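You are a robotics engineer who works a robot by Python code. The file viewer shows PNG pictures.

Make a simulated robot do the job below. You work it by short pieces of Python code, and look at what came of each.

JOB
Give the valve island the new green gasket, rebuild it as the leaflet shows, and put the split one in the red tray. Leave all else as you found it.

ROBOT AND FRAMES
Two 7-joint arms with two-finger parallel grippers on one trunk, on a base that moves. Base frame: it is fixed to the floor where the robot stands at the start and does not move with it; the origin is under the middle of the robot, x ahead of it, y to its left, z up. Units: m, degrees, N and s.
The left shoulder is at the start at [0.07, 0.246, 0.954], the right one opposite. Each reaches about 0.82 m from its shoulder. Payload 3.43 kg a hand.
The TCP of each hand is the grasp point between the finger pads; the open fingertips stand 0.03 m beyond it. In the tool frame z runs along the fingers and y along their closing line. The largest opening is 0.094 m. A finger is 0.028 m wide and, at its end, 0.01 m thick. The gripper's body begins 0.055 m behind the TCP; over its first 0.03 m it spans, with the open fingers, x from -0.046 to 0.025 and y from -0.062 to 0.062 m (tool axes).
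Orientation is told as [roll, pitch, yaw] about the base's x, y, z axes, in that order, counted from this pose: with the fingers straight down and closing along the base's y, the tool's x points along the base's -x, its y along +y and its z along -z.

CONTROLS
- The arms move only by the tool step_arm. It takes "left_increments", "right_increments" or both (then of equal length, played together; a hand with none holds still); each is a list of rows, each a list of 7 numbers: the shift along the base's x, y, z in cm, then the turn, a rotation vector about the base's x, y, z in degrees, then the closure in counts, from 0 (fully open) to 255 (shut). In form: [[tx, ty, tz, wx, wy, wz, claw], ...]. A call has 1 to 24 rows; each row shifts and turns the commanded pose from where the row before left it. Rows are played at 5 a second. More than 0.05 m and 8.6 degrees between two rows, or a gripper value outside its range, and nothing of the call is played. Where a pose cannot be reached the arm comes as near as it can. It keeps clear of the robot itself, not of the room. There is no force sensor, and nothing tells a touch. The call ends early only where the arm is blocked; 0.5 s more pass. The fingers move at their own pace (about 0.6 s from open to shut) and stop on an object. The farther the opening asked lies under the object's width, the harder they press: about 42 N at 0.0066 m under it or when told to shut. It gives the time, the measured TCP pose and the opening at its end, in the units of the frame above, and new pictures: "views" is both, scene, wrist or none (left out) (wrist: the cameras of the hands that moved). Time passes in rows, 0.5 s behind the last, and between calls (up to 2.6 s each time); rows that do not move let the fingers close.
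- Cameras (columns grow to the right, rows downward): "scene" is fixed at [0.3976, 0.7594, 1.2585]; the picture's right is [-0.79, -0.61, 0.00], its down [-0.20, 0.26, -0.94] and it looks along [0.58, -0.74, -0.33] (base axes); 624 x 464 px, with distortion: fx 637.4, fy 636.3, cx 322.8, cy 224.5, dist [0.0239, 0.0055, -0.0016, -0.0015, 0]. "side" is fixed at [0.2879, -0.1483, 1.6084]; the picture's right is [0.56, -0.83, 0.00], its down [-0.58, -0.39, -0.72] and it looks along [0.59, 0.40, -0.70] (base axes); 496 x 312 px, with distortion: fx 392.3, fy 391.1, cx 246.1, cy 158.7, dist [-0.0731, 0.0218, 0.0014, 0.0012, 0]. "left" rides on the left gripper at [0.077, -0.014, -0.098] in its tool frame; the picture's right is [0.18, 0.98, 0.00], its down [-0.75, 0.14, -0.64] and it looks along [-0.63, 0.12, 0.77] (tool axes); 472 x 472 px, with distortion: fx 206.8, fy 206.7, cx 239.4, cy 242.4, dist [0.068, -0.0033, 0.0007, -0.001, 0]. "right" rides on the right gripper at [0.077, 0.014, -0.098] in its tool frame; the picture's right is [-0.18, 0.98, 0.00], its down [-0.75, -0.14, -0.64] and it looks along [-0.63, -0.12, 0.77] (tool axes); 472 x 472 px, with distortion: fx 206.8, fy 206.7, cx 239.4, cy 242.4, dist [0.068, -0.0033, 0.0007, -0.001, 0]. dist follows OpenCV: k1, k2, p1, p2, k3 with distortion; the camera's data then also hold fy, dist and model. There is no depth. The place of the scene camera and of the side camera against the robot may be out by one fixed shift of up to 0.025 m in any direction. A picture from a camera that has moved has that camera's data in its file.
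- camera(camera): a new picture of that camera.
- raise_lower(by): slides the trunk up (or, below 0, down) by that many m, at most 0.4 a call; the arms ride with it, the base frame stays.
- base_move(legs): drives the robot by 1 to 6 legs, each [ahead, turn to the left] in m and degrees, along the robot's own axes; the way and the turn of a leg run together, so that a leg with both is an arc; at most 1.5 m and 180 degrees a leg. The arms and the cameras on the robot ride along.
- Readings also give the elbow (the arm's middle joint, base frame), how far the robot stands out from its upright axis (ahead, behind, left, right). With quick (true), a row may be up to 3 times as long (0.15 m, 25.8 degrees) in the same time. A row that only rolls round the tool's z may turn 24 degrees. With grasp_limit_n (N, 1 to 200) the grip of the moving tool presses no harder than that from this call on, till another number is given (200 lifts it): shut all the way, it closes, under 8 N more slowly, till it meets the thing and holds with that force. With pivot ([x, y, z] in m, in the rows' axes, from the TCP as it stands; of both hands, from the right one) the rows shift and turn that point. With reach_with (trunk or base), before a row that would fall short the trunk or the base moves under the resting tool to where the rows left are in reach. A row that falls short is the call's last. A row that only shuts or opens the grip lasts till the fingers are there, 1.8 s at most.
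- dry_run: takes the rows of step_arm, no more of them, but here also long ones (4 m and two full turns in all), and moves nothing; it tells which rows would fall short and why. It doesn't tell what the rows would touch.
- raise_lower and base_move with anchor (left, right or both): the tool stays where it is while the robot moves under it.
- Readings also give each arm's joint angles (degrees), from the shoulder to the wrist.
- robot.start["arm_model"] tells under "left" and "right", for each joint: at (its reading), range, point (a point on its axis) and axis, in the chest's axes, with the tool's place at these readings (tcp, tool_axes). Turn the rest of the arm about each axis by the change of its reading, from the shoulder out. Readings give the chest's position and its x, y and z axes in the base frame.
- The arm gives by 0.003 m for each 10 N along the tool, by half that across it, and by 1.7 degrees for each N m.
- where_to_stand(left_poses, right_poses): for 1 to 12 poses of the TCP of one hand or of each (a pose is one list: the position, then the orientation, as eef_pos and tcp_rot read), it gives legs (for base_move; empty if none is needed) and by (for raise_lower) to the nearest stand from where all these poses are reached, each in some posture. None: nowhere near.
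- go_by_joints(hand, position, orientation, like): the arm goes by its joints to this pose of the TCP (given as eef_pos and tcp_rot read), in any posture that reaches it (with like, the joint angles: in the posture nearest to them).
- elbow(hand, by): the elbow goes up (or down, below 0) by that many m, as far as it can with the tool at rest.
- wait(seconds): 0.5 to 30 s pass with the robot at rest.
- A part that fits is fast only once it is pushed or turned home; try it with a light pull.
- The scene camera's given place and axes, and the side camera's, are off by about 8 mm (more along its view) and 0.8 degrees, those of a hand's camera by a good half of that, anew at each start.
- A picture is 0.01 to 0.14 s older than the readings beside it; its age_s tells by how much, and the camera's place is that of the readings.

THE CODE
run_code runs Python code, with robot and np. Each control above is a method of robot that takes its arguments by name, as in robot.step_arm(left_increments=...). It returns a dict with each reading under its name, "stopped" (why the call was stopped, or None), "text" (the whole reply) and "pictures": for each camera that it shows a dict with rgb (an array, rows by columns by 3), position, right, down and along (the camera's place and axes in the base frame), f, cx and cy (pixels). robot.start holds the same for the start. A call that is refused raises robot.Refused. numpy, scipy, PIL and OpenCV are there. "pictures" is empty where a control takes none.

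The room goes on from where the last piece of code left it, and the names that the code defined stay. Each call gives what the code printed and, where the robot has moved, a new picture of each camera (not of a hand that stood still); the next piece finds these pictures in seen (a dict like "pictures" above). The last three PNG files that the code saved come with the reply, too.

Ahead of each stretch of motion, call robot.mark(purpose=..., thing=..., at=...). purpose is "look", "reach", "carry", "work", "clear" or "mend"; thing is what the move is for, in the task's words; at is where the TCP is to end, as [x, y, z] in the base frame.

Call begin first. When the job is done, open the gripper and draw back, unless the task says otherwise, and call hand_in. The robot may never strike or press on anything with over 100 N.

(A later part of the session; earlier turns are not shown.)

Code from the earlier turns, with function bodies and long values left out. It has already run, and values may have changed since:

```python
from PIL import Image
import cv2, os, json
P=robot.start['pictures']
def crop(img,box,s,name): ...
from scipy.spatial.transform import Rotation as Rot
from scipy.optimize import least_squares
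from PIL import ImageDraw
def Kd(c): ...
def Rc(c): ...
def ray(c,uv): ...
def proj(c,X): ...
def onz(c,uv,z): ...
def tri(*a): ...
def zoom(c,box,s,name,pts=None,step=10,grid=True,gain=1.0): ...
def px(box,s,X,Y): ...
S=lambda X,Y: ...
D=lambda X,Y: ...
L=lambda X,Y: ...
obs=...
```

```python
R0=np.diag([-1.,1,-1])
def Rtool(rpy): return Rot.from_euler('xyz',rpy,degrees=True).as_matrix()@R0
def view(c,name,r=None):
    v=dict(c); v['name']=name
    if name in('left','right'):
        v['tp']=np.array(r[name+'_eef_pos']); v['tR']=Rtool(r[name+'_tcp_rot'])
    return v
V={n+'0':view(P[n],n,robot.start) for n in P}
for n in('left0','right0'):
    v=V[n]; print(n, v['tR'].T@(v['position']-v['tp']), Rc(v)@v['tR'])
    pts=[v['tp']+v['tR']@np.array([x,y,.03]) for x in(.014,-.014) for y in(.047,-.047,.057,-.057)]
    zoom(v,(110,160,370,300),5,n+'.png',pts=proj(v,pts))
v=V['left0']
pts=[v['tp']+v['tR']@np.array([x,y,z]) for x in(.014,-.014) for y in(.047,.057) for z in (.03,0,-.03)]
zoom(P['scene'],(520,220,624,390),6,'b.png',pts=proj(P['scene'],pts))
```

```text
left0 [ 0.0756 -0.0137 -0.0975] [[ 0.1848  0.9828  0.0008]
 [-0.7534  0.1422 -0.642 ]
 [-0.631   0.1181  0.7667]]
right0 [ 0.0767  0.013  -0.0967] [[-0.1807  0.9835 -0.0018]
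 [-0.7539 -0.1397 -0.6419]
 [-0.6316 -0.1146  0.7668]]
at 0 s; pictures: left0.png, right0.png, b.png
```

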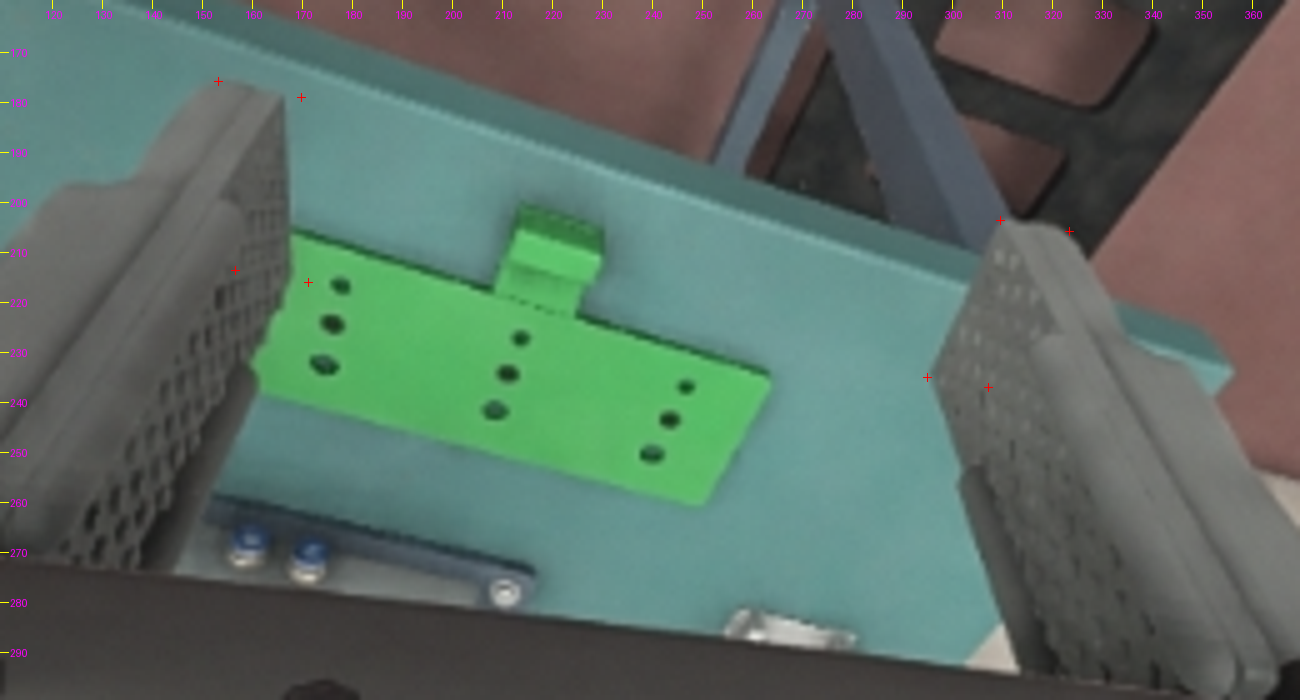

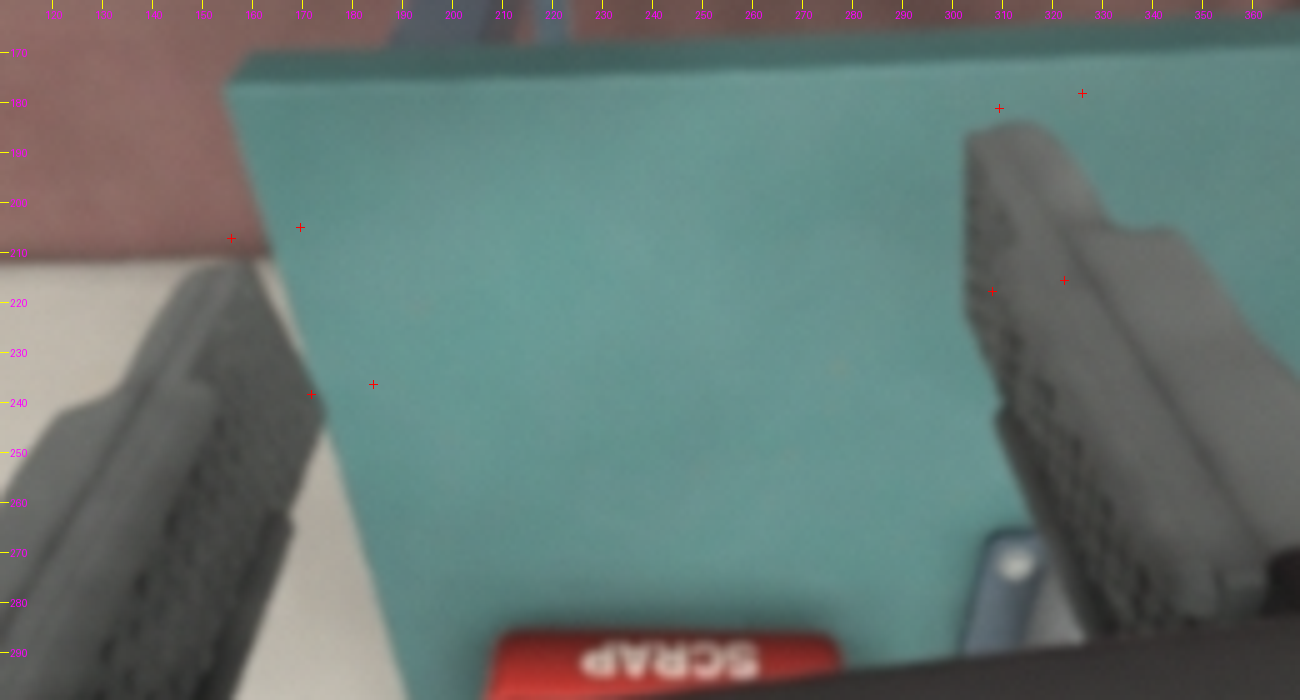

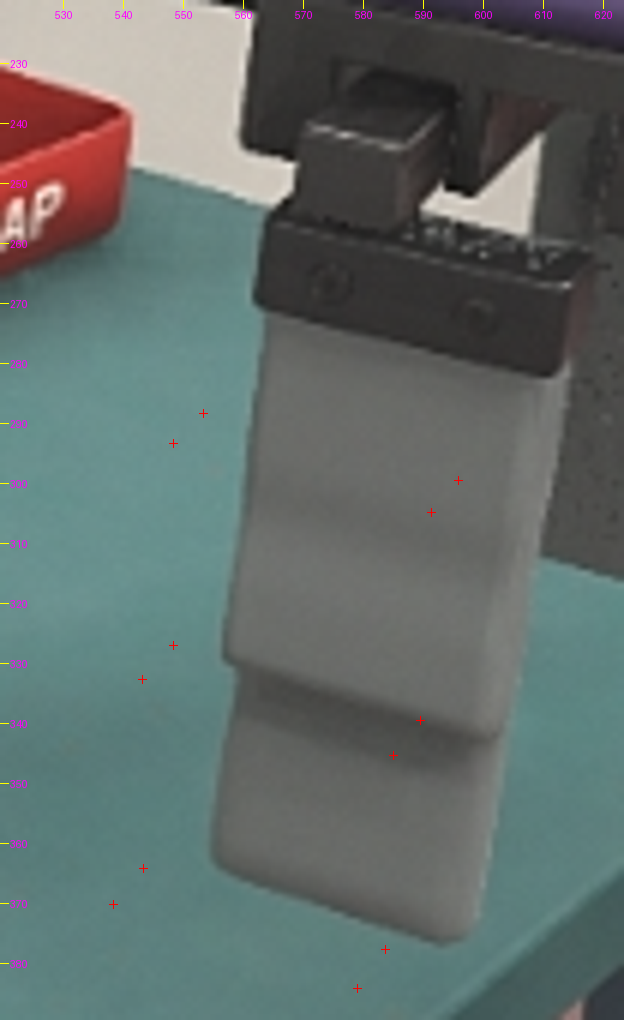

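```python
class BA:
    def __init__(s): s.p={}; s.prior={}; s.obs=[]
    def par(s,k,v,sig=None):
        if k not in s.p: s.p[k]=float(v)
        if sig: s.prior[k]=(float(v),sig)
    def add(s,vn,fn,uv,sig=0.5,tag=''): s.obs.append((vn,fn,np.array(uv,float),sig,tag))
    def cam(s,v,p=None):
        p=p or s.p; n=v['name']; c=dict(v); R=Rc(v)
        dp=np.array([p[n+'_p%d'%i] for i in range(3)]); dr=np.array([p[n+'_r%d'%i] for i in range(3)])
        R2=Rot.from_rotvec(dr).as_matrix()@R
        c['position']=np.array(v['position'])+R.T@dp
        c['right'],c['down'],c['along']=R2
        return c
    def res(s,p,det=False):
        cams={}; out=[]; by={}
        for i,(vn,fn,uv,sig,tag) in enumerate(s.obs): by.setdefault(vn,[]).append(i)
        e=np.zeros((len(s.obs),2))
        for vn,ii in by.items():
            c=s.cam(V[vn],p); X=np.array([s.obs[i][1](p) for i in ii])
            e[ii]=proj(c,X)-np.array([s.obs[i][2] for i in ii])
        if det: return e
        sg=np.array([o[3] for o in s.obs])[:,None]
        return np.r_[(e/sg).ravel(),[(p[k]-m)/g for k,(m,g) in s.prior.items()]]
    def solve(s,show=True):
        ks=list(s.p); x0=np.array([s.p[k] for k in ks])
        r=least_squares(lambda x:s.res(dict(zip(ks,x))),x0,loss='soft_l1',f_scale=2,x_scale=0.001)
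        s.p=dict(zip(ks,r.x)); C=np.linalg.pinv(r.jac.T@r.jac); s.sd=dict(zip(ks,np.sqrt(np.diag(C))))
        e=s.res(s.p,True)
        if show:
            print('rms',np.sqrt((e**2).mean()), 'bad',[(o[0],o[4],ee.round(1)) for o,ee in zip(s.obs,e) if np.abs(ee).max()>2.2*o[3]])
    def show(s,ks=None):
        print(', '.join('%s=%.4f(%.1f)'%(k,s.p[k],s.sd[k]*1000) for k in (ks or s.p)))
B=BA()
for n,sp,sr in(('scene',.012,.6),('side',.012,.6),('left',.003,.35),('right',.003,.35)):
    for i in range(3): B.par(n+'_p%d'%i,0,sp); B.par(n+'_r%d'%i,0,np.radians(sr))
def fr(x,y,t,a,b,z): return np.array([x+a*np.cos(t)-b*np.sin(t),y+a*np.sin(t)+b*np.cos(t),z])
def I(p,a,b,z): return fr(p['ix'],p['iy'],p['it'],a,b,z)
def G(p,a,b,z): return fr(p['gx'],p['gy'],p['gt'],a,b,z)
for k,v in dict(ix=.78,iy=.12,it=-.18,pitch=.06,znut=.975,ah=-.034,zv=.93,am=-.01,bm=.117,zm=.925,af=-.045,ab=.025,bc=.135,zman=.89,asf=-.05,asb=.03,bs=.15,zs=.865,gx=.67,gy=.27,gt=-.1,zg=.855,a1=-.017,a2=-.034).items(): B.par(k,v)
kk=dict(B=1,Y=0,R=-1)
F={}
for c,k in kk.items():
    F['nut'+c]=lambda p,k=k:I(p,0,k*p['pitch'],p['znut'])
    F['h'+c]=lambda p,k=k:I(p,p['ah'],k*p['pitch'],p['zv'])
for c,k in dict(L=1,M=0,R=-1).items():
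    F['g_%s1'%c]=lambda p,k=k:G(p,0,k*p['pitch'],p['zg'])
    F['g_%s2'%c]=lambda p,k=k:G(p,p['a1'],k*p['pitch'],p['zg'])
    F['g_%s3'%c]=lambda p,k=k:G(p,p['a2'],k*p['pitch'],p['zg'])
for c,k in dict(L=1,R=-1).items():
    F['m'+c]=lambda p,k=k:I(p,p['am'],k*p['bm'],p['zm'])
    F['cF'+c]=lambda p,k=k:I(p,p['af'],k*p['bc'],p['zman'])
    F['cB'+c]=lambda p,k=k:I(p,p['ab'],k*p['bc'],p['zman'])
    F['sF'+c]=lambda p,k=k:I(p,p['asf'],k*p['bs'],p['zs'])
    F['sB'+c]=lambda p,k=k:I(p,p['asb'],k*p['bs'],p['zs'])
S2=lambda X,Y:px((325,365),7,X,Y); D2=lambda X,Y:px((150,190),12,X,Y); Rr=lambda X,Y:px((140,140),4,X,Y)
obs.update({'cBL':dict(scene=S(153,709)),'cBR':dict(side=D(1110,708)),'sBL':dict(scene=S(108,866)),'sBR':dict(side=D(1130,808)),
'g_R1':dict(scene=S2(868,181),side=D2(745,589),left=L(824,265),right=Rr(1298,355)),'g_R2':dict(scene=S2(964,230),side=D2(678,648),left=L(832,224)),'g_R3':dict(scene=S2(1053,280),side=D2(615,698),left=L(841,186)),
'g_M1':dict(scene=S2(612,342),side=D2(542,414),left=L(995,311)),'g_M2':dict(scene=S2(709,400),side=D2(475,469),left=L(1008,274)),'g_M3':dict(scene=S2(798,454),side=D2(413,517),left=L(1021,239)),
'g_L1':dict(scene=S2(325,525),side=D2(355,250),left=L(1152,354)),'g_L2':dict(scene=S2(421,589),side=D2(287,302),left=L(1169,320)),'g_L3':dict(scene=S2(512,651),side=D2(225,345),left=L(1186,287))})
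obs['sFR']['right']=Rr(692,531); obs['hY']['right']=Rr(1120,679); obs['hB']['right']=Rr(1288,680); obs['nutY']['right']=Rr(1159,832)
for k,o in obs.items():
    for c,uv in o.items(): B.add(c+'0',F[k],uv,.4 if k[0] in'ghn' and c!='right' else .8,k)
# fingertips
def TP(vn,x,y,z): return lambda p:V[vn]['tp']+V[vn]['tR']@np.array([x,y,z])
Z=lambda X,Y:px((110,160),5,X,Y)
for (x,y),q in {(.014,.047):(1005,219),(-.014,.047):(932,374),(.014,-.047):(284,94),(-.014,-.047):(292,272)}.items(): B.add('left0',TP('left0',x,y,.03),Z(*q),1.5,'tip')
for (x,y),q in {(.014,.047):(966,130),(-.014,.047):(965,312),(.014,-.047):(250,258),(-.014,-.047):(328,411)}.items(): B.add('right0',TP('right0',x,y,.03),Z(*q),1.5,'tip')
for x,q in {.014:(470,950),-.014:(208,868)}.items(): B.add('scene0',TP('left0',x,.056,.03),px((520,220),6,*q),2.5,'tip')
B.solve(); B.show()
```

```text
rms 0.330355711992991 bad []
scene_p0=-0.0054(2.7), scene_r0=0.0059(4.1), scene_p1=0.0034(2.6), scene_r1=0.0068(4.7), scene_p2=0.0078(3.7), scene_r2=-0.0014(4.1), side_p0=-0.0075(6.0), side_r0=-0.0021(6.6), side_p1=-0.0037(6.1), side_r1=0.0042(6.5), side_p2=-0.0107(4.6), side_r2=0.0007(4.4), left_p0=0.0009(0.8), left_r0=0.0021(4.4), left_p1=-0.0002(0.9), left_r1=0.0013(4.2), left_p2=0.0026(1.3), left_r2=-0.0002(3.7), right_p0=0.0047(0.9), right_r0=-0.0034(4.8), right_p1=-0.0033(0.9), right_r1=-0.0030(4.3), right_p2=0.0035(1.3), right_r2=-0.0051(3.5), ix=0.7881(2.4), iy=0.1355(1.3), it=-0.1609(5.2), pitch=0.0598(0.4), znut=0.9711(1.6), ah=-0.0340(0.5), zv=0.9267(1.6), am=-0.0138(0.9), bm=0.1177(1.0), zm=0.9215(1.9), af=-0.0470(0.9), ab=0.0186(1.4), bc=0.1359(0.9), zman=0.8879(1.9), asf=-0.0464(1.0), asb=0.0177(1.5), bs=0.1488(0.9), zs=0.8582(2.0), gx=0.6726(1.6), gy=0.2759(1.0), gt=-0.1692(5.1), zg=0.8526(1.7), a1=-0.0178(0.3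), a2=-0.0339(0.4)
at 0 s; pictures: none, as the robot has not moved
```

```python
C={k:B.cam(v) for k,v in V.items()}
def loc(X,w='i'):
    p=B.p; t=p[w+'t']; d=np.array(X[:2])-[p[w+'x'],p[w+'y']]
    return np.array([d[0]*np.cos(t)+d[1]*np.sin(t),-d[0]*np.sin(t)+d[1]*np.cos(t),X[2]])
def onplane(c,uv,ax,val,w='i'):
    o,v=ray(c,uv); a=loc(o,w); b=loc(o+v,w); t=(val-a[ax])/(b[ax]-a[ax]); return a+(b-a)*t
sc=C['scene0']; sd=C['side0']; zv=B.p['zv']
for n,q in dict(vBL=(372,437),vFL=(594,542),vFR=(724,478),coilbFL=(512,486),ridgeB=(384,436),ridgeF=(492,484)).items(): print(n,loc(onz(sc,S(*q),zv)))
for n,q in dict(capFLt=(645,562),capFLb=(648,716),capBLb=(596,690),vBLb=(372,590)).items(): print(n,onplane(sc,S(*q),1,.06+.02))
for n,q in dict(coil_tFL=(510,338),coil_tBL=(403,290),coil_bBL=(403,425),coil_bFL=(512,486),connT=(372,292),connB=(372,385)).items(): print(n,onplane(sc,S(*q),1,.06+.015))
print('coil tFR',loc(onz(sc,S(610,298),.96)))
for n,q in dict(tabT=(1015,543),tabTL=(932,578),tabFL=(968,600),tabFR=(1053,558)).items(): print(n,[loc(onz(sc,S(*q),z)) for z in(.905,.91)])
zg=B.p['zg']
for n,q in dict(BR=(880,58),FR=(1238,250),BL=(85,553),tabL=(820,550),tabR=(945,460),tabFL=(1025,672),tabFR=(1145,585)).items(): print('g',n,loc(onz(sc,S2(*q),zg),'g'))
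for n,a,b,c in [('knobFL',(1030,590),(172,585),(1102,163)),('knobFR',(1150,498),(268,658),(1014,140)),('knobBL',(958,550),(212,553),(1097,181)),('knobBR',(1086,458),(302,630),(1008,156))]:
    X,e=tri((sc,S2(*a)),(sd,D2(*b)),(C['left0'],L(*c))); print(n,loc(X,'g'),e)
zt=.85
print('table FR',onz(C['right0'],Rr(62,148),zt),'FL',onz(C['left0'],px((200,80),5,785,772),zt),'BL',onz(sc,(18,336),zt))
c4=lambda X,Y:px((140,40),4,X,Y)
print('tray',[onz(sd,c4(*q),.885) for q in[(1040,682),(1262,828),(826,905),(1060,1090)]], tri((sc,(441,207)),(sd,c4(1262,828))),tri((sc,(486,258)),(sd,c4(826,905))))
print('leaflet',[loc(x) for x in(onz(sd,c4(360,435),zt),onz(sd,c4(836,790),zt),tri((sc,(98,122)),(sd,c4(517,40)))[0],tri((sc,(360,90)),(sd,c4(1095,332)))[0])])
print('rail',[onz(sd,c4(*q),zt) for q in[(130,528),(178,568),(340,455),(292,418)]])
print('floor plate',[onz(C['left0'],px((200,80),5,*q),0.0) for q in[(560,72),(950,248),(350,258),(310,580)]], 'leg R',onz(C['right0'],(218,112),0))
```

```text
vBL [0.0179 0.079  0.9267]
vFL [-0.0431  0.08    0.9267]
vFR [-0.0417  0.042   0.9267]
coilbFL [-0.0162  0.0744  0.9267]
ridgeB [0.0166 0.0769 0.9267]
ridgeF [-0.013   0.0766  0.9267]
capFLt [-0.0559  0.08    0.9273]
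capFLb [-0.0578  0.08    0.896 ]
capBLb [-0.0446  0.08    0.8961]
vBLb [0.0166 0.08   0.8937]
coil_tFL [-0.0156  0.075   0.9577]
coil_tBL [0.0135 0.075  0.9585]
coil_bBL [0.0132 0.075  0.9296]
coil_bFL [-0.0169  0.075   0.9271]
connT [0.0222 0.075  0.9553]
connB [0.0221 0.075  0.9353]
coil tFR [-0.019  0.051  0.96 ]
tabT [array([-0.0714, -0.0122,  0.905 ]), array([-0.0772, -0.004 ,  0.91  ])]
tabTL [array([-0.0696,  0.0117,  0.905 ]), array([-0.0755,  0.0194,  0.91  ])]
tabFL [array([-0.08  ,  0.0138,  0.905 ]), array([-0.0857,  0.0215,  0.91  ])]
tabFR [array([-0.0804, -0.0124,  0.905 ]), array([-0.0861, -0.0043,  0.91  ])]
g BR [ 0.0194 -0.0884  0.8526]
g FR [-0.0481 -0.0863  0.8526]
g BL [0.0178 0.088  0.8526]
g tabL [-0.0485  0.014   0.8526]
g tabR [-0.0484 -0.014   0.8526]
g tabFL [-0.0813  0.0134  0.8526]
g tabFR [-0.082  -0.0125  0.8526]
knobFL [-0.0805  0.0134  0.8655] [0.0005, 0.0008, 0.0012]
knobFR [-0.0791 -0.0135  0.8658] [0.0017, 0.0006, 0.0012]
knobBL [-0.0709  0.0142  0.8648] [0.0011, 0.0006, 0.0012]
knobBR [-0.0708 -0.0134  0.8657] [0.0003, 0.0007, 0.0009]
table FR [ 0.4908 -0.2176  0.85  ] FL [0.6103 0.5242 0.85  ] BL [1.1451 0.4386 0.85  ]
tray [array([ 0.9616, -0.1182,  0.885 ]), array([ 0.9308, -0.2566,  0.885 ]), array([ 0.7517, -0.0739,  0.885 ]), array([ 0.7213, -0.2116,  0.885 ])] (array([ 0.9306, -0.2569,  0.8834]), [0.0012, 0.0012]) (array([ 0.7544, -0.0736,  0.8848]), [0.0021, 0.0021])
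leaflet [array([0.1119, 0.2533, 0.85  ]), array([ 0.0877, -0.1672,  0.85  ]), array([0.2557, 0.2416, 1.1125]), array([ 0.2329, -0.1753,  1.1127])]
rail [array([0.7749, 0.4421, 0.85  ]), array([0.7653, 0.3906, 0.85  ]), array([0.914, 0.367, 0.85 ]), array([0.9259, 0.4197, 0.85  ])]
floor plate [array([0.4766, 0.6148, 0.    ]), array([0.5444, 1.0329, 0.    ]), array([0.6445, 0.4748, 0.    ]), array([0.9824, 0.5236, 0.    ])] leg R [ 0.5421 -0.2062  0.    ]
at 0 s; pictures: none, as the robot has not moved
```

```python
AM=robot.start['arm_model']
def fk(side,q):
    m=AM[side]; R=np.eye(3); t=np.zeros(3); pts=[]
    for a,p,ax,qq in zip(m['at'],m['point'],m['axis'],q):
        ax=np.array(ax)/np.linalg.norm(ax); p=np.array(p); pts.append(R@p+t)
        Ri=Rot.from_rotvec(ax*np.radians(qq-a)).as_matrix()
        t=t+R@(p-Ri@p); R=R@Ri
    return R@np.array(m['tcp'])+t, R@np.array(m['tool_axes']).T, pts
def ik(side,pos,Rt,q0,stand):
    x,y,h,zc=stand; Rz=Rot.from_euler('z',h,degrees=True).as_matrix()
    pc=Rz.T@(np.array(pos)-[x,y,zc]); Rcst=Rz.T@Rt; lo,hi=np.array(AM[side]['range']).T
    def f(q):
        p,R,_=fk(side,q); return np.r_[(p-pc)*1000,Rot.from_matrix(R@Rcst.T).as_rotvec()*300,(q-q0)*0.01]
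    r=least_squares(f,np.clip(q0,lo+1,hi-1),bounds=(lo,hi)); return r.x,np.linalg.norm(r.fun[:6])
p=B.p; yaw=np.degrees(p['it'])
poses={'nutB':(I(p,0,.06,.99),yaw),'nutBhi':(I(p,0,.06,1.04),yaw),'nutR':(I(p,0,-.06,1.04),yaw),'valveR':(I(p,-.01,-.06,.937),yaw),'park1':(I(p,-.2,-.03,.882),yaw),'park2':(I(p,-.125,-.19,.895),yaw),'park3':(I(p,-.2,-.19,.882),yaw),'old':(I(p,-.075,0,.923),yaw+90),'oldhi':(I(p,-.075,0,1.02),yaw+90),'tray':([.845,-.122,.888],-12),'trayhi':([.845,-.122,.98],-12),'new':(G(p,-.075,0,.885),yaw+90)}
print(robot.where_to_stand(left_poses=[[*map(float,a),0,0,float(b)] for a,b in poses.values()]))
for stand in[(.196,-.035,-20,.954),(.17,-.035,-24,1.05),(.196,-.035,-20,1.10)]:
    print(stand); q=np.array(AM['left']['at'])
    for k,(a,b) in poses.items():
        q,e=ik('left',a,Rtool([0,0,b]),q,stand); print('  ',k,q.round(0),round(e,1))
print([onz(C['right0'],(228,2),z) for z in(0,.1,.2,.3,.5)])
zoom(P['right'],(180,0,300,60),6,'a.png')
```

```text
{'stopped': None, 'text': 'legs: [[0.0, -18.4], [0.2372, 0.0], [0.0, -11.6]]\nby: 0.3', 'legs': [[0.0, -18.4], [0.2372, 0.0], [0.0, -11.6]], 'by': 0.3, 'pictures': {}}
(0.196, -0.035, -20, 0.954)
   nutB [164.  11. -18.  84.  23. -94.  20.] 0.0
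   nutBhi [ 165.   10.  -17.   76.   28. -105.   24.] 0.0
   nutR [ 164.    1.   -9.   78.   34. -104.   35.] 0.0
   valveR [163.  -1.  -9.  95.  27. -81.  24.] 0.0
   park1 [170. -23. -28. 131.  50. -71. -15.] 61.3
   park2 [170.  13.  23. 117.   1. -70.  61.] 0.0
   park3 [170.  30.  36. 132. -14. -73.  84.] 0.0
   old [170. -11. -24. 112.  37. -76.  93.] 0.0
   oldhi [ 170.  -19.  -33.  100.   52. -100.   97.] 0.0
   tray [128. -18. -13.  49.  51. -97.  40.] 0.0
   trayhi [ 127.  -13.  -10.   30.   57. -120.   56.] 0.0
   new [164. -23. -57. 134.  50. -72.  48.] 0.0
(0.17, -0.035, -24, 1.05)
   nutB [159.  15. -23.  90.  16. -76.  12.] 0.0
   nutBhi [162.  14. -23.  86.  20. -85.  15.] 0.0
   nutR [160.   4. -13.  89.  25. -84.  25.] 0.0
   valveR [154.   4. -13. 100.  20. -64.  17.] 0.0
   park1 [170. -17. -22. 144.  44. -44. -21.] 0.0
   park2 [164. -23.  -0. 121.  46. -54.  13.] 0.0
   park3 [170.   1.  15. 136.   4. -40.  46.] 0.0
   old [162.   2. -23. 115.  22. -56.  92.] 0.0
   oldhi [170.  -4. -26. 109.  30. -75.  97.] 0.0
   tray [121.  -6.   0.  53.  26. -81.  39.] 0.0
   trayhi [127.  -5.   2.  47.  30. -96.  45.] 0.0
   new [157.  -6. -55. 135.  48. -48.  38.] 0.0
(0.196, -0.035, -20, 1.1)
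   nutB [155.  12. -19.  97.  15. -65.   8.] 0.0
   nutBhi [159.  11. -19.  94.  18. -74.  11.] 0.0
   nutR [159.   1.  -9.  96.  23. -73.  22.] 0.0
   valveR [150.   1.  -8. 104.  19. -54.  14.] 0.0
   park1 [162. -12. -14. 144.  44. -30. -25.] 7.4
   park2 [159. -23.   8. 123.  43. -43.  12.] 0.0
   park3 [168. -22.  18. 136.  44. -34.  11.] 0.0
   old [150. -15. -26. 119.  50. -52.  70.] 0.0
   oldhi [161. -19. -29. 115.  49. -70.  80.] 0.0
   tray [118. -19. -11.  56.  42. -75.  31.] 0.0
   trayhi [126. -17. -10.  54.  44. -87.  36.] 0.0
   new [145. -10. -50. 139.  70. -45.  20.] 0.0
[array([ 0.2489, -0.0905,  0.    ]), array([ 0.2625, -0.0901,  0.1   ]), array([ 0.276 , -0.0898,  0.2   ]), array([ 0.2895, -0.0895,  0.3   ]), array([ 0.3166, -0.0888,  0.5   ])]
at 0 s; pictures: scene, side, a.png
```

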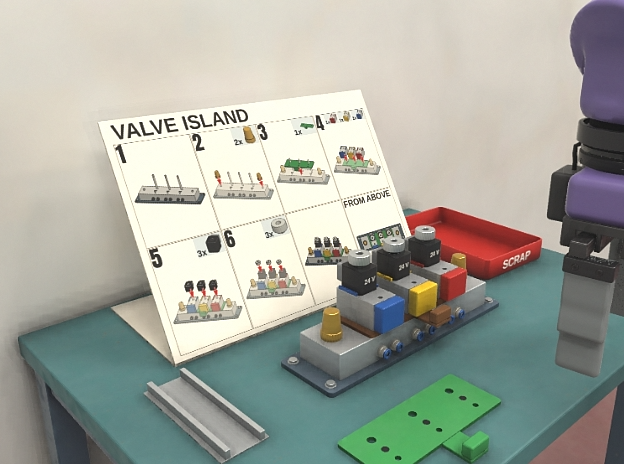

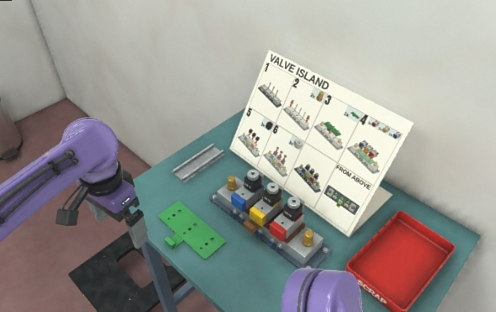

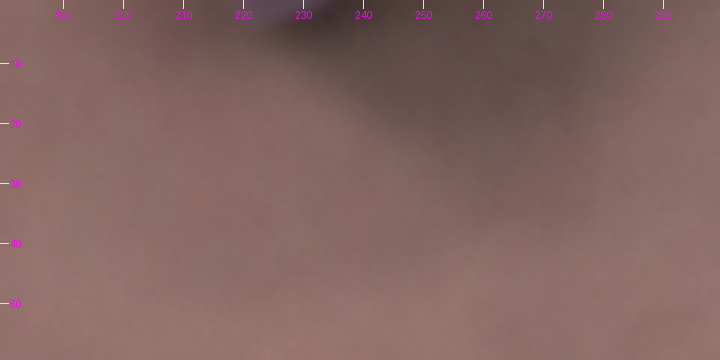

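```python
def ikm(side,pos,Rt,q0,stand):
    x,y,h,zc=stand; Rz=Rot.from_euler('z',h,degrees=True).as_matrix()
    pc=Rz.T@(np.array(pos)-[x,y,zc]); Rcst=Rz.T@Rt; lo,hi=np.array(AM[side]['range']).T
    def f(q):
        p,R,_=fk(side,q); m=np.minimum(q-lo,hi-q)
        return np.r_[(p-pc)*1000,Rot.from_matrix(R@Rcst.T).as_rotvec()*300,(q-q0)*0.001,np.maximum(0,30-m)*0.02]
    r=least_squares(f,np.clip(q0,lo+1,hi-1),bounds=(lo,hi),max_nfev=25); q=r.x
    return q,np.linalg.norm(r.fun[:6]),np.minimum(q-lo,hi-q).min()
poses['park1']=(I(p,-.19,-.05,.882),yaw)
import time; t0=time.time()
for d,th,zc in[(.16,-20,1.12),(.16,-20,1.2),(.19,-20,1.12),(.19,-20,1.2),(.19,-20,1.25),(.17,-28,1.2),(.21,-12,1.2)]:
    r=d/np.radians(th); stand=(r*np.sin(np.radians(th)),r*(1-np.cos(np.radians(th))),th,zc); q=np.array(AM['left']['at']); out=[]
    for k,(a,b) in poses.items():
        q,e,m=ikm('left',a,Rtool([0,0,b]),q,stand); out.append('%s %d%s'%(k,m,'!%d'%e if e>1 else ''))
    print(d,th,zc,out)
print(time.time()-t0)
```

```text
0.16 -20 1.12 ['nutB 23', 'nutBhi 21', 'nutR 19', 'valveR 28', 'park1 9', 'park2 24', 'park3 15', 'old 20', 'oldhi 10', 'tray 18', 'trayhi 22', 'new 4']
0.16 -20 1.2 ['nutB 32', 'nutBhi 27', 'nutR 27', 'valveR 31', 'park1 13', 'park2 17', 'park3 19', 'old 32', 'oldhi 18', 'tray 9!1', 'trayhi 0!5', 'new 17']
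0.19 -20 1.12 ['nutB 18', 'nutBhi 17', 'nutR 14', 'valveR 23', 'park1 2', 'park2 20', 'park3 9', 'old 16', 'oldhi 6', 'tray 16', 'trayhi 27', 'new 5']
0.19 -20 1.2 ['nutB 28', 'nutBhi 25', 'nutR 22', 'valveR 30', 'park1 8', 'park2 21', 'park3 14', 'old 28', 'oldhi 14', 'tray 21', 'trayhi 28', 'new 12']
0.19 -20 1.25 ['nutB 34', 'nutBhi 29', 'nutR 28', 'valveR 32', 'park1 13', 'park2 16', 'park3 13', 'old 32', 'oldhi 21', 'tray 21', 'trayhi 29', 'new 17']
0.17 -28 1.2 ['nutB 23', 'nutBhi 22', 'nutR 21', 'valveR 31', 'park1 6', 'park2 23', 'park3 10', 'old 26', 'oldhi 17', 'tray 25', 'trayhi 33', 'new 13']
0.21 -12 1.2 ['nutB 30', 'nutBhi 24', 'nutR 26', 'valveR 29', 'park1 11', 'park2 10', 'park3 13', 'old 30', 'oldhi 15', 'tray 13', 'trayhi 21', 'new 11']
9.177258014678955
at 0 s; pictures: none, as the robot has not moved
```

```python
def brief(r):
    print('t',r['t'],'stopped',r['stopped'],'L',r['left_eef_pos'],r['left_tcp_rot'],'gap',r['left_finger_gap'],'q',r['left_joint angles'],'chest',r['chest position'])
robot.mark(purpose='reach',thing='nut of the red valve',at=[0.762,0.076,1.04])
r=robot.raise_lower(by=0.26,anchor='left'); brief(r)
if r['stopped'] is None and abs(r['left_eef_pos'][2]-1.04)<0.01:
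    r=robot.base_move(legs=[[0.19,-20]]); print(r['text'])
```

```text
t 4.3 stopped None L [0.5044, 0.2989, 1.0395] [0.0, 0.0, 0.0] gap 0.0938 q [148.3, 3.0, -6.4, 102.5, 15.2, -53.2, 6.3] chest [0.0005, 0.0006, 1.2138]
t: 6.7
left_eef_pos: [0.7677, 0.0806, 1.0411]
left_tcp_rot: [0.0, -0.1, -19.7]
left_finger_gap: 0.0938
left_joint angles: [148.3, 3.0, -6.4, 102.5, 15.2, -53.3, 6.3]
left_elbow: [0.5121, 0.1339, 1.445]
right_eef_pos: [0.6045, -0.2912, 1.2926]
right_tcp_rot: [0.0, 0.1, -19.7]
right_finger_gap: 0.0941
right_joint angles: [144.7, 23.4, 60.3, 82.6, 99.0, 117.1, -171.2]
right_elbow: [0.3061, -0.4306, 1.4271]
trunk travel left (down, up): [-0.793, 0.047]
robot x, y, heading: [0.1926, -0.0323, -19.6]
stands out: [0.555, 0.272, 0.362, 0.416]
chest position: [0.1904, -0.032, 1.213]
chest axes: [[0.942, -0.3355, 0.0012], [0.3355, 0.942, -0.0004], [-0.001, 0.0008, 1.0]]
at 7 s; pictures: scene, right, left, side
```

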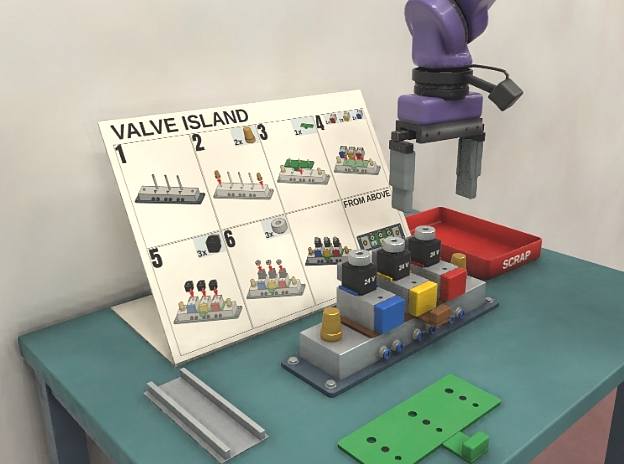

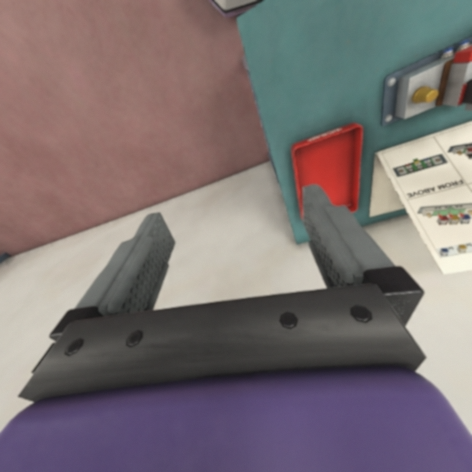

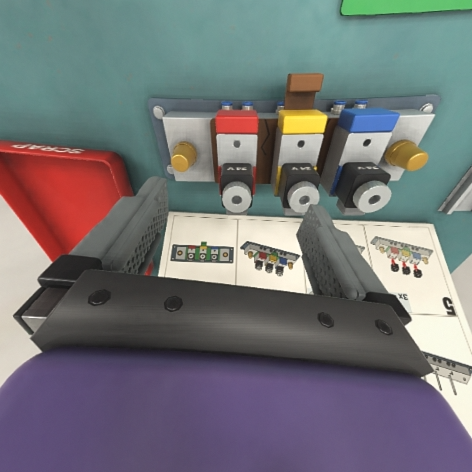

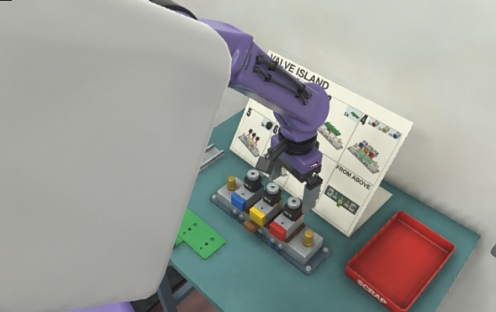

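```python
last=r
def keep(tag,r=None,pics=None,names=('left',)):
    pics=pics or seen; r=r or last
    for n in names: V[n+tag]=view(pics[n],n,r)
keep('1',names=('left','scene','side','right'))
v=V['left1']; print(v['tR'].T@(v['position']-v['tp']), Rc(v)@v['tR'])
c=B.cam(v)
names=[k for k in F if not k.startswith('g_')]
zoom(v,(140,60,450,230),5,'a.png',pts=proj(c,[F[k](B.p) for k in names]))
im=Image.fromarray(v['rgb']).crop((160,215,450,300)).rotate(180).resize((1450,425),Image.LANCZOS); im.save('b.png')
zoom(V['scene1'],(380,110,500,250),8,'c.png',pts=proj(B.cam(V['scene1']),[v['tp']+v['tR']@np.array([x,y,.03]) for x in(.014,-.014) for y in(.047,.057,-.047,-.057)]))
```

```text
[ 0.0775 -0.0147 -0.0978] [[ 0.1859  0.9826  0.0004]
 [-0.7537  0.1428 -0.6415]
 [-0.6304  0.119   0.7671]]
at 7 s; pictures: a.png, b.png, c.png
```

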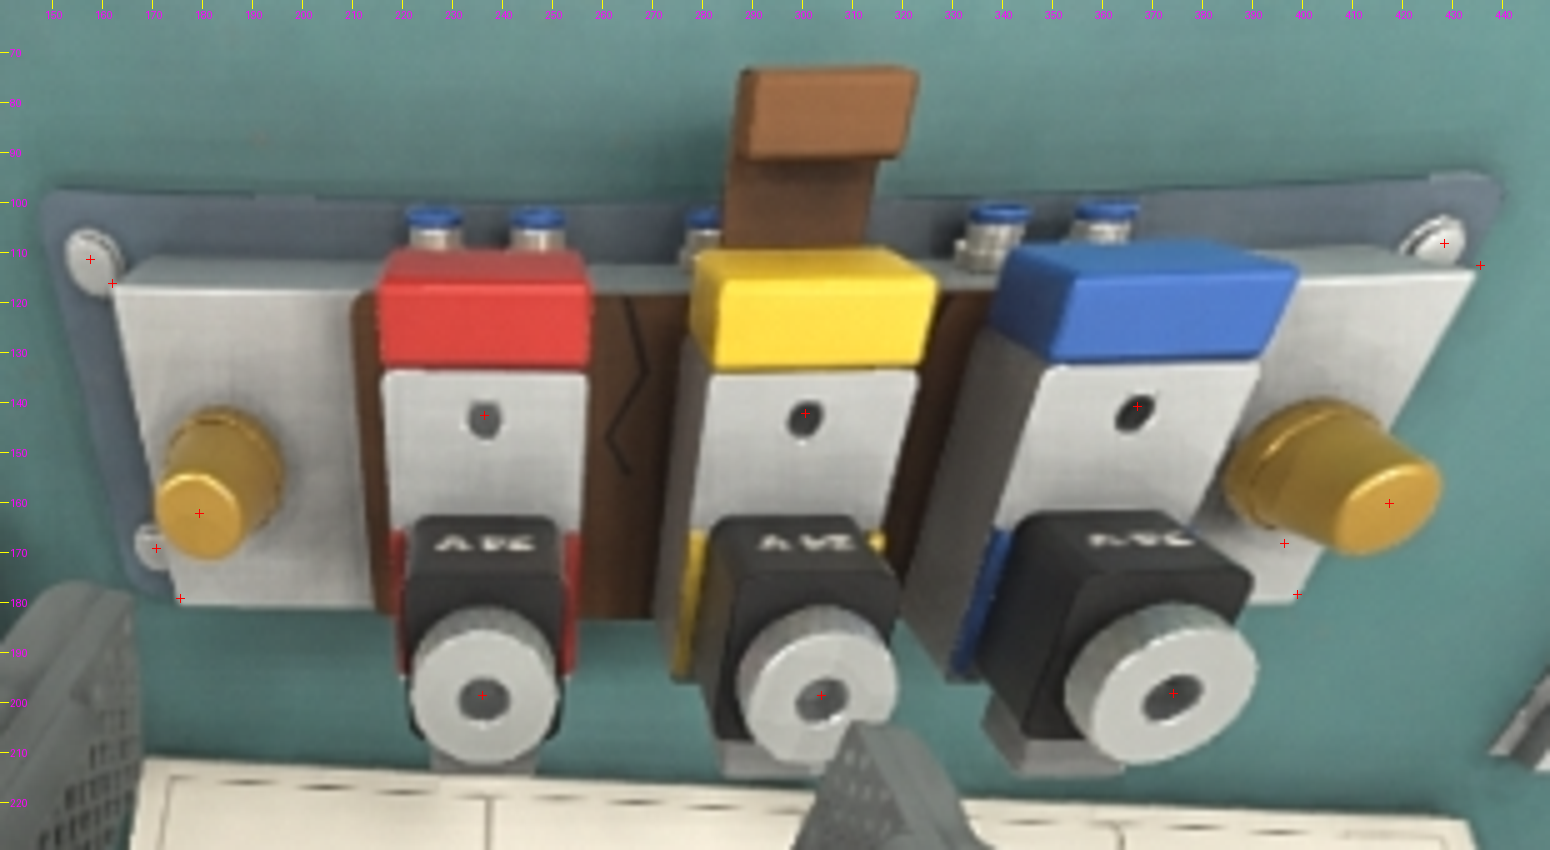

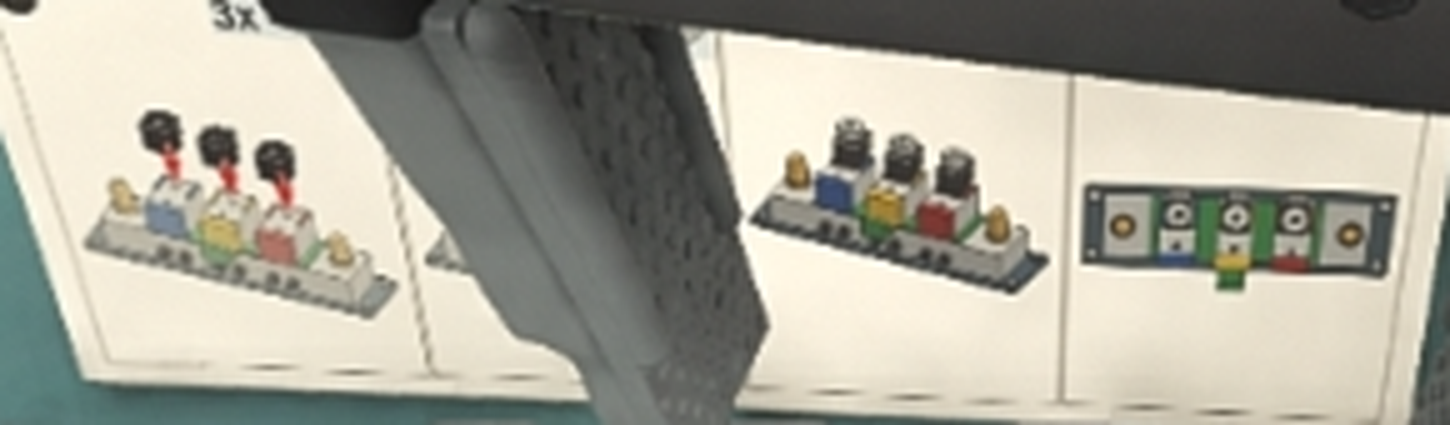

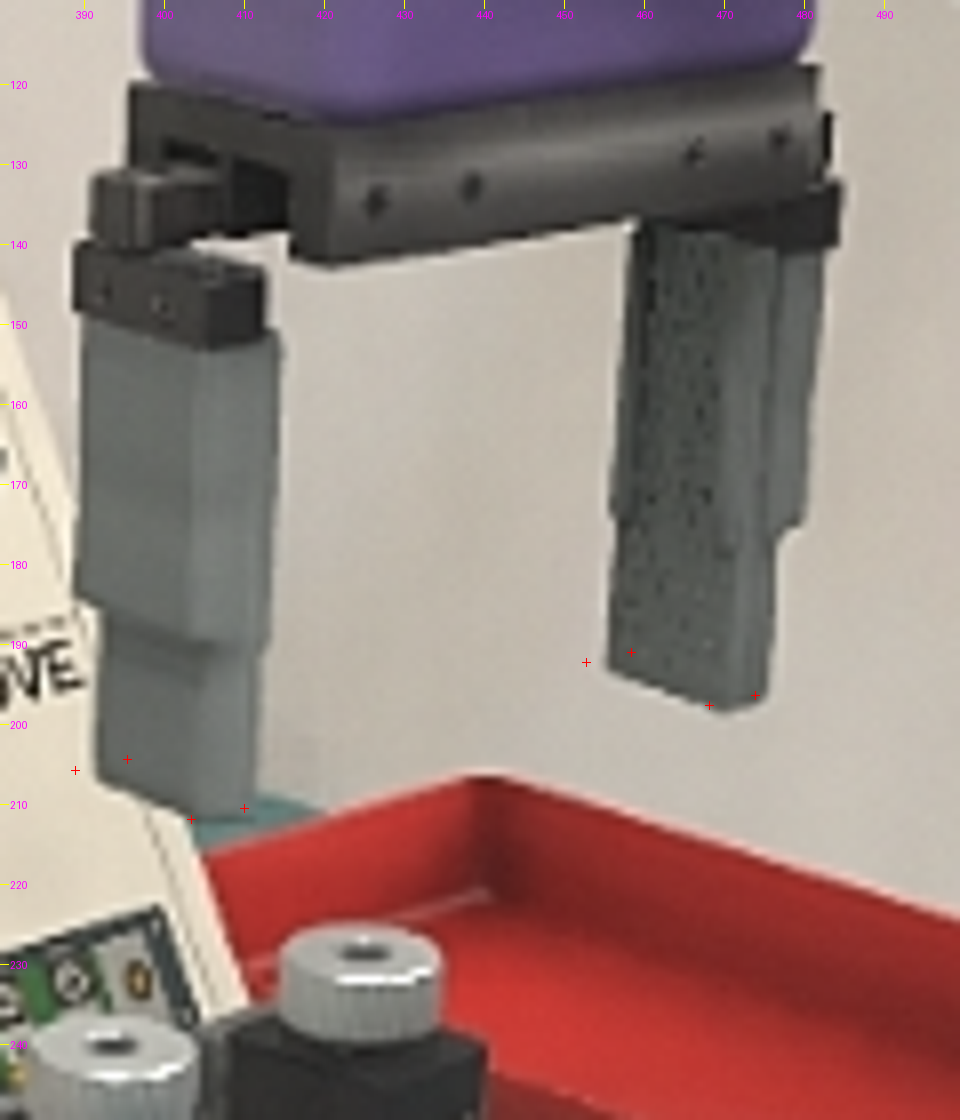

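```python
Z=lambda X,Y:px((140,60),5,X,Y)
for k,q in dict(nutR=(485,699),nutY=(822,699),nutB=(1172,697),hR=(484,420),hY=(805,418),hB=(1134,412),mR=(200,517),mL=(1388,507),cFR=(113,287),cFL=(1476,270),cBR=(177,606),cBL=(1296,602),sFR=(89,259),sFL=(1441,240)).items():
    B.add('left1',F[k],Z(*q),.4 if k[0] in 'nh' else .8,k)
# fingertips with a free half width
B.obs=[o for o in B.obs if o[4]!='tip']
B.par('fw',.0135,.0007); B.par('fz',.03,.0005)
def TP(vn,sx,y): return lambda p:V[vn]['tp']+V[vn]['tR']@np.array([sx*p['fw'],y,p['fz']])
Z=lambda X,Y:px((110,160),5,X,Y)
for vn in('left0','left1'):
    for (x,y),q in {(1,.047):(1005,219),(-1,.047):(932,374),(1,-.047):(284,94),(-1,-.047):(292,272)}.items(): B.add(vn,TP(vn,x,y),Z(*q),1.2,'tip')
for (x,y),q in {(1,.047):(966,130),(-1,.047):(965,312),(1,-.047):(250,258),(-1,-.047):(328,411)}.items(): B.add('right0',TP('right0',x,y),Z(*q),1.5,'tip')
for x,q in {1:(470,950),-1:(208,868)}.items(): B.add('scene0',TP('left0',x,.056),px((520,220),6,*q),2.5,'tip')
Z=lambda X,Y:px((380,110),8,X,Y)
for (x,y),q in {(1,-.047):(722,714),(-1,-.047):(607,668),(1,.047):(255,818),(-1,.0565):(95,780)}.items(): B.add('scene0',TP('left1',x,y),Z(*q),.8,'tip')
B.solve(); B.show()
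c=B.cam(V['left1']); Z=lambda X,Y:px((140,60),5,X,Y); zv=B.p['zv']
for n,q in dict(rFR=(383,372),rFL=(588,374),yFR=(710,372),yFL=(920,370),bFR=(1047,364),bFL=(1260,360),capr1=(378,284),capr2=(594,287),ridR=(392,533),ridL=(580,533),coilbR=(414,517),coilbL=(556,517)).items(): print(n,loc(onz(c,Z(*q),zv)))
for n,q in dict(nutRr=(411,705),nutRl=(558,705)).items(): print(n,loc(onz(c,Z(*q),B.p['znut'])))
for n,q in dict(k1=(750,70),k2=(918,70),k3=(748,158),k4=(902,156)).items(): print(n,loc(onz(c,Z(*q),.905)))
```

```text
rms 0.48583072328507404 bad []
scene_p0=-0.0056(2.2), scene_r0=0.0069(3.0), scene_p1=0.0016(2.3), scene_r1=0.0095(2.7), scene_p2=0.0050(1.8), scene_r2=-0.0027(2.8), side_p0=-0.0072(5.5), side_r0=-0.0007(6.5), side_p1=-0.0066(5.8), side_r1=0.0034(6.0), side_p2=-0.0126(3.0), side_r2=0.0008(3.1), left_p0=0.0010(0.4), left_r0=0.0030(2.9), left_p1=0.0008(0.7), left_r1=0.0007(1.6), left_p2=0.0034(0.8), left_r2=-0.0021(1.8), right_p0=0.0048(0.8), right_r0=-0.0023(3.8), right_p1=-0.0032(0.9), right_r1=-0.0023(3.0), right_p2=0.0036(1.3), right_r2=-0.0076(3.0), ix=0.7904(0.5), iy=0.1356(0.4), it=-0.1619(2.1), pitch=0.0599(0.2), znut=0.9712(0.8), ah=-0.0338(0.3), zv=0.9265(0.8), am=-0.0137(0.5), bm=0.1180(0.6), zm=0.9215(1.0), af=-0.0469(0.5), ab=0.0197(0.7), bc=0.1363(0.5), zman=0.8875(0.9), asf=-0.0469(0.6), asb=0.0184(1.3), bs=0.1492(0.5), zs=0.8576(1.0), gx=0.6745(0.7), gy=0.2765(0.5), gt=-0.1698(3.3), zg=0.8523(0.9), a1=-0.0179(0.3), a2=-0.0341(0.3), fw=0.0135(0.3), fz=0.0298(0.5)
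rFR [-0.0416 -0.0783  0.9265]
rFL [-0.0415 -0.041   0.9265]
yFR [-0.0417 -0.0188  0.9265]
yFL [-0.0415  0.019   0.9265]
bFR [-0.042   0.0412  0.9265]
bFL [-0.0415  0.0778  0.9265]
capr1 [-0.055  -0.0781  0.9265]
capr2 [-0.0547 -0.0407  0.9265]
ridR [-0.0129 -0.0787  0.9265]
ridL [-0.013  -0.0408  0.9265]
coilbR [-0.016  -0.0741  0.9265]
coilbL [-0.0162 -0.0458  0.9265]
nutRr [ 0.0011 -0.0728  0.9712]
nutRl [ 0.001  -0.0466  0.9712]
k1 [-0.0815 -0.0147  0.905 ]
k2 [-0.0811  0.0135  0.905 ]
k3 [-0.0701 -0.013   0.905 ]
k4 [-0.0699  0.014   0.905 ]
at 7 s; pictures: none, as the robot has not moved
```

```python
YAW=np.degrees(B.p['it'])
cmd=dict(p=np.array([0.7677,0.0806,1.0411]),R=Rtool([0,0,-19.7]),g=0.094)
MOUNT=np.array([0.077,-0.014,-0.098]); LOG=[]
def cnt(g): return float(np.clip(255*(1-g/0.094),0,255))
def play(ps,Rs,gs,views='both',**kw):
    global last
    rows=[];p0=cmd['p'];Rp=cmd['R']
    for p,R,g in zip(ps,Rs,gs):
        rows.append([*map(float,(p-p0)*100),*map(float,Rot.from_matrix(R@Rp.T).as_rotvec(degrees=True)),round(cnt(g))]); p0=p;Rp=R
    for i in range(0,len(rows),24):
        end=i+24>=len(rows); j=min(i+24,len(rows))-1
        r=robot.step_arm(left_increments=rows[i:i+24],views=views if end else 'none',**kw); last=r
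        cmd.update(p=np.array(ps[j]),R=Rs[j],g=gs[j])
        if r['stopped']: print('STOPPED',r['text']); raise RuntimeError('stopped')
    e=np.array(r['left_eef_pos'])-cmd['p']; er=Rot.from_matrix(Rtool(r['left_tcp_rot'])@cmd['R'].T).as_rotvec(degrees=True)
    s='t %.1f rows %d cmd(loc) %s err mm %s rot %s gap %.4f'%(r['t'],len(rows),(loc(cmd['p'])*1000).round(1),(e*1000).round(1),er.round(1),r['left_finger_gap'])
    if 'left' in r['pictures']:
        c=r['pictures']['left']; s+=' camerr %s'%((c['position']-cmd['R']@MOUNT-cmd['p'])*1000).round(1)
    print(s,'chest %.3f'%r['chest position'][2]); LOG.append((dict(cmd),r))
    return r
def path(pts,yaw=None,gap=None,vmax=.035,acc=.012,vend=.004,rad=.02,R1=None,turn=(0,1),gwin=(0,1),**kw):
    # rounded polyline from the commanded pose, with a smooth speed profile
    W=[cmd['p']]+[np.array(p,float) for p in pts]; Q=[W[0]]
    for i in range(1,len(W)-1):
        a,b=W[i-1]-W[i],W[i+1]-W[i]; la,lb=np.linalg.norm(a),np.linalg.norm(b); rr=rad[i-1] if np.ndim(rad) else rad
        A=W[i]+a/la*min(rr,la*(.5 if i>1 else 1)); Cc=W[i]+b/lb*min(rr,lb*(.5 if i<len(W)-2 else 1))
        Q+=[(1-t)**2*A+2*t*(1-t)*W[i]+t*t*Cc for t in np.linspace(0,1,15)]
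    Q=np.array(Q+[W[-1]]); s=np.r_[0,np.cumsum(np.linalg.norm(np.diff(Q,axis=0),axis=1)+1e-9)]; Ln=s[-1]
    if R1 is None: R1=cmd['R'] if yaw is None else Rtool([0,0,yaw])
    rv=Rot.from_matrix(R1@cmd['R'].T).as_rotvec(); ang=np.degrees(np.linalg.norm(rv))
    if ang>1: vmax=min(vmax,Ln*(turn[1]-turn[0])*7.8/ang)
    x=np.linspace(0,Ln,400); v=np.minimum(vmax,np.minimum(np.sqrt((acc/2)**2+2*acc*x),np.sqrt(vend**2+2*acc*.6*(Ln-x))))
    T=np.r_[0,np.cumsum(np.diff(x)/((v[1:]+v[:-1])/2))]; n=max(1,int(np.ceil(T[-1]))); ss=np.interp(np.arange(1,n+1)/n*T[-1],T,x)
    ps=[np.array([np.interp(u,s,Q[:,k]) for k in range(3)]) for u in ss]
    Rs=[Rot.from_rotvec(rv*np.clip((u/Ln-turn[0])/(turn[1]-turn[0]),0,1)).as_matrix()@cmd['R'] for u in ss]
    g0=cmd['g']; g1=g0 if gap is None else gap
    gs=[g1 if u/Ln>=gwin[0] else g0 for u in ss]
    return play(ps,Rs,gs,**kw)
def grip(g,views='none',**kw): return play([cmd['p']],[cmd['R']],[g],views=views,**kw)
def Ip(a,b,z): return I(ISL,a,b,z)
ISL={k:B.p[k] for k in('ix','iy','it')}
def loc(X,w='i'):
    p=ISL if w=='i' else B.p; t=p[w+'t']; d=np.array(X[:2])-[p[w+'x'],p[w+'y']]
    return np.array([d[0]*np.cos(t)+d[1]*np.sin(t),-d[0]*np.sin(t)+d[1]*np.cos(t),X[2]])
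ZN=.9925
robot.mark(purpose='reach',thing='nut of the red valve',at=Ip(0,-.06,ZN).tolist())
r=path([Ip(0,-.06,1.02),Ip(0,-.06,ZN)],yaw=YAW,gap=.040,vmax=.012,turn=(0,.5),rad=.012)
keep('2',pics=r['pictures'],names=('left','scene'))
zoom(V['left2'],(150,110,390,290),5,'a.png'); zoom(V['scene2'],(385,170,475,280),10,'b.png')
```

```text
t 8.1 rows 5 cmd(loc) [  0.  -60.  992.5] err mm [-0.2 -0.7 -0.2] rot [-0.1  0.2 -0.2] gap 0.0401 camerr [-0.3 -1.2 -1.1] chest 1.214
at 8 s; pictures: scene, left, side, a.png, b.png
```

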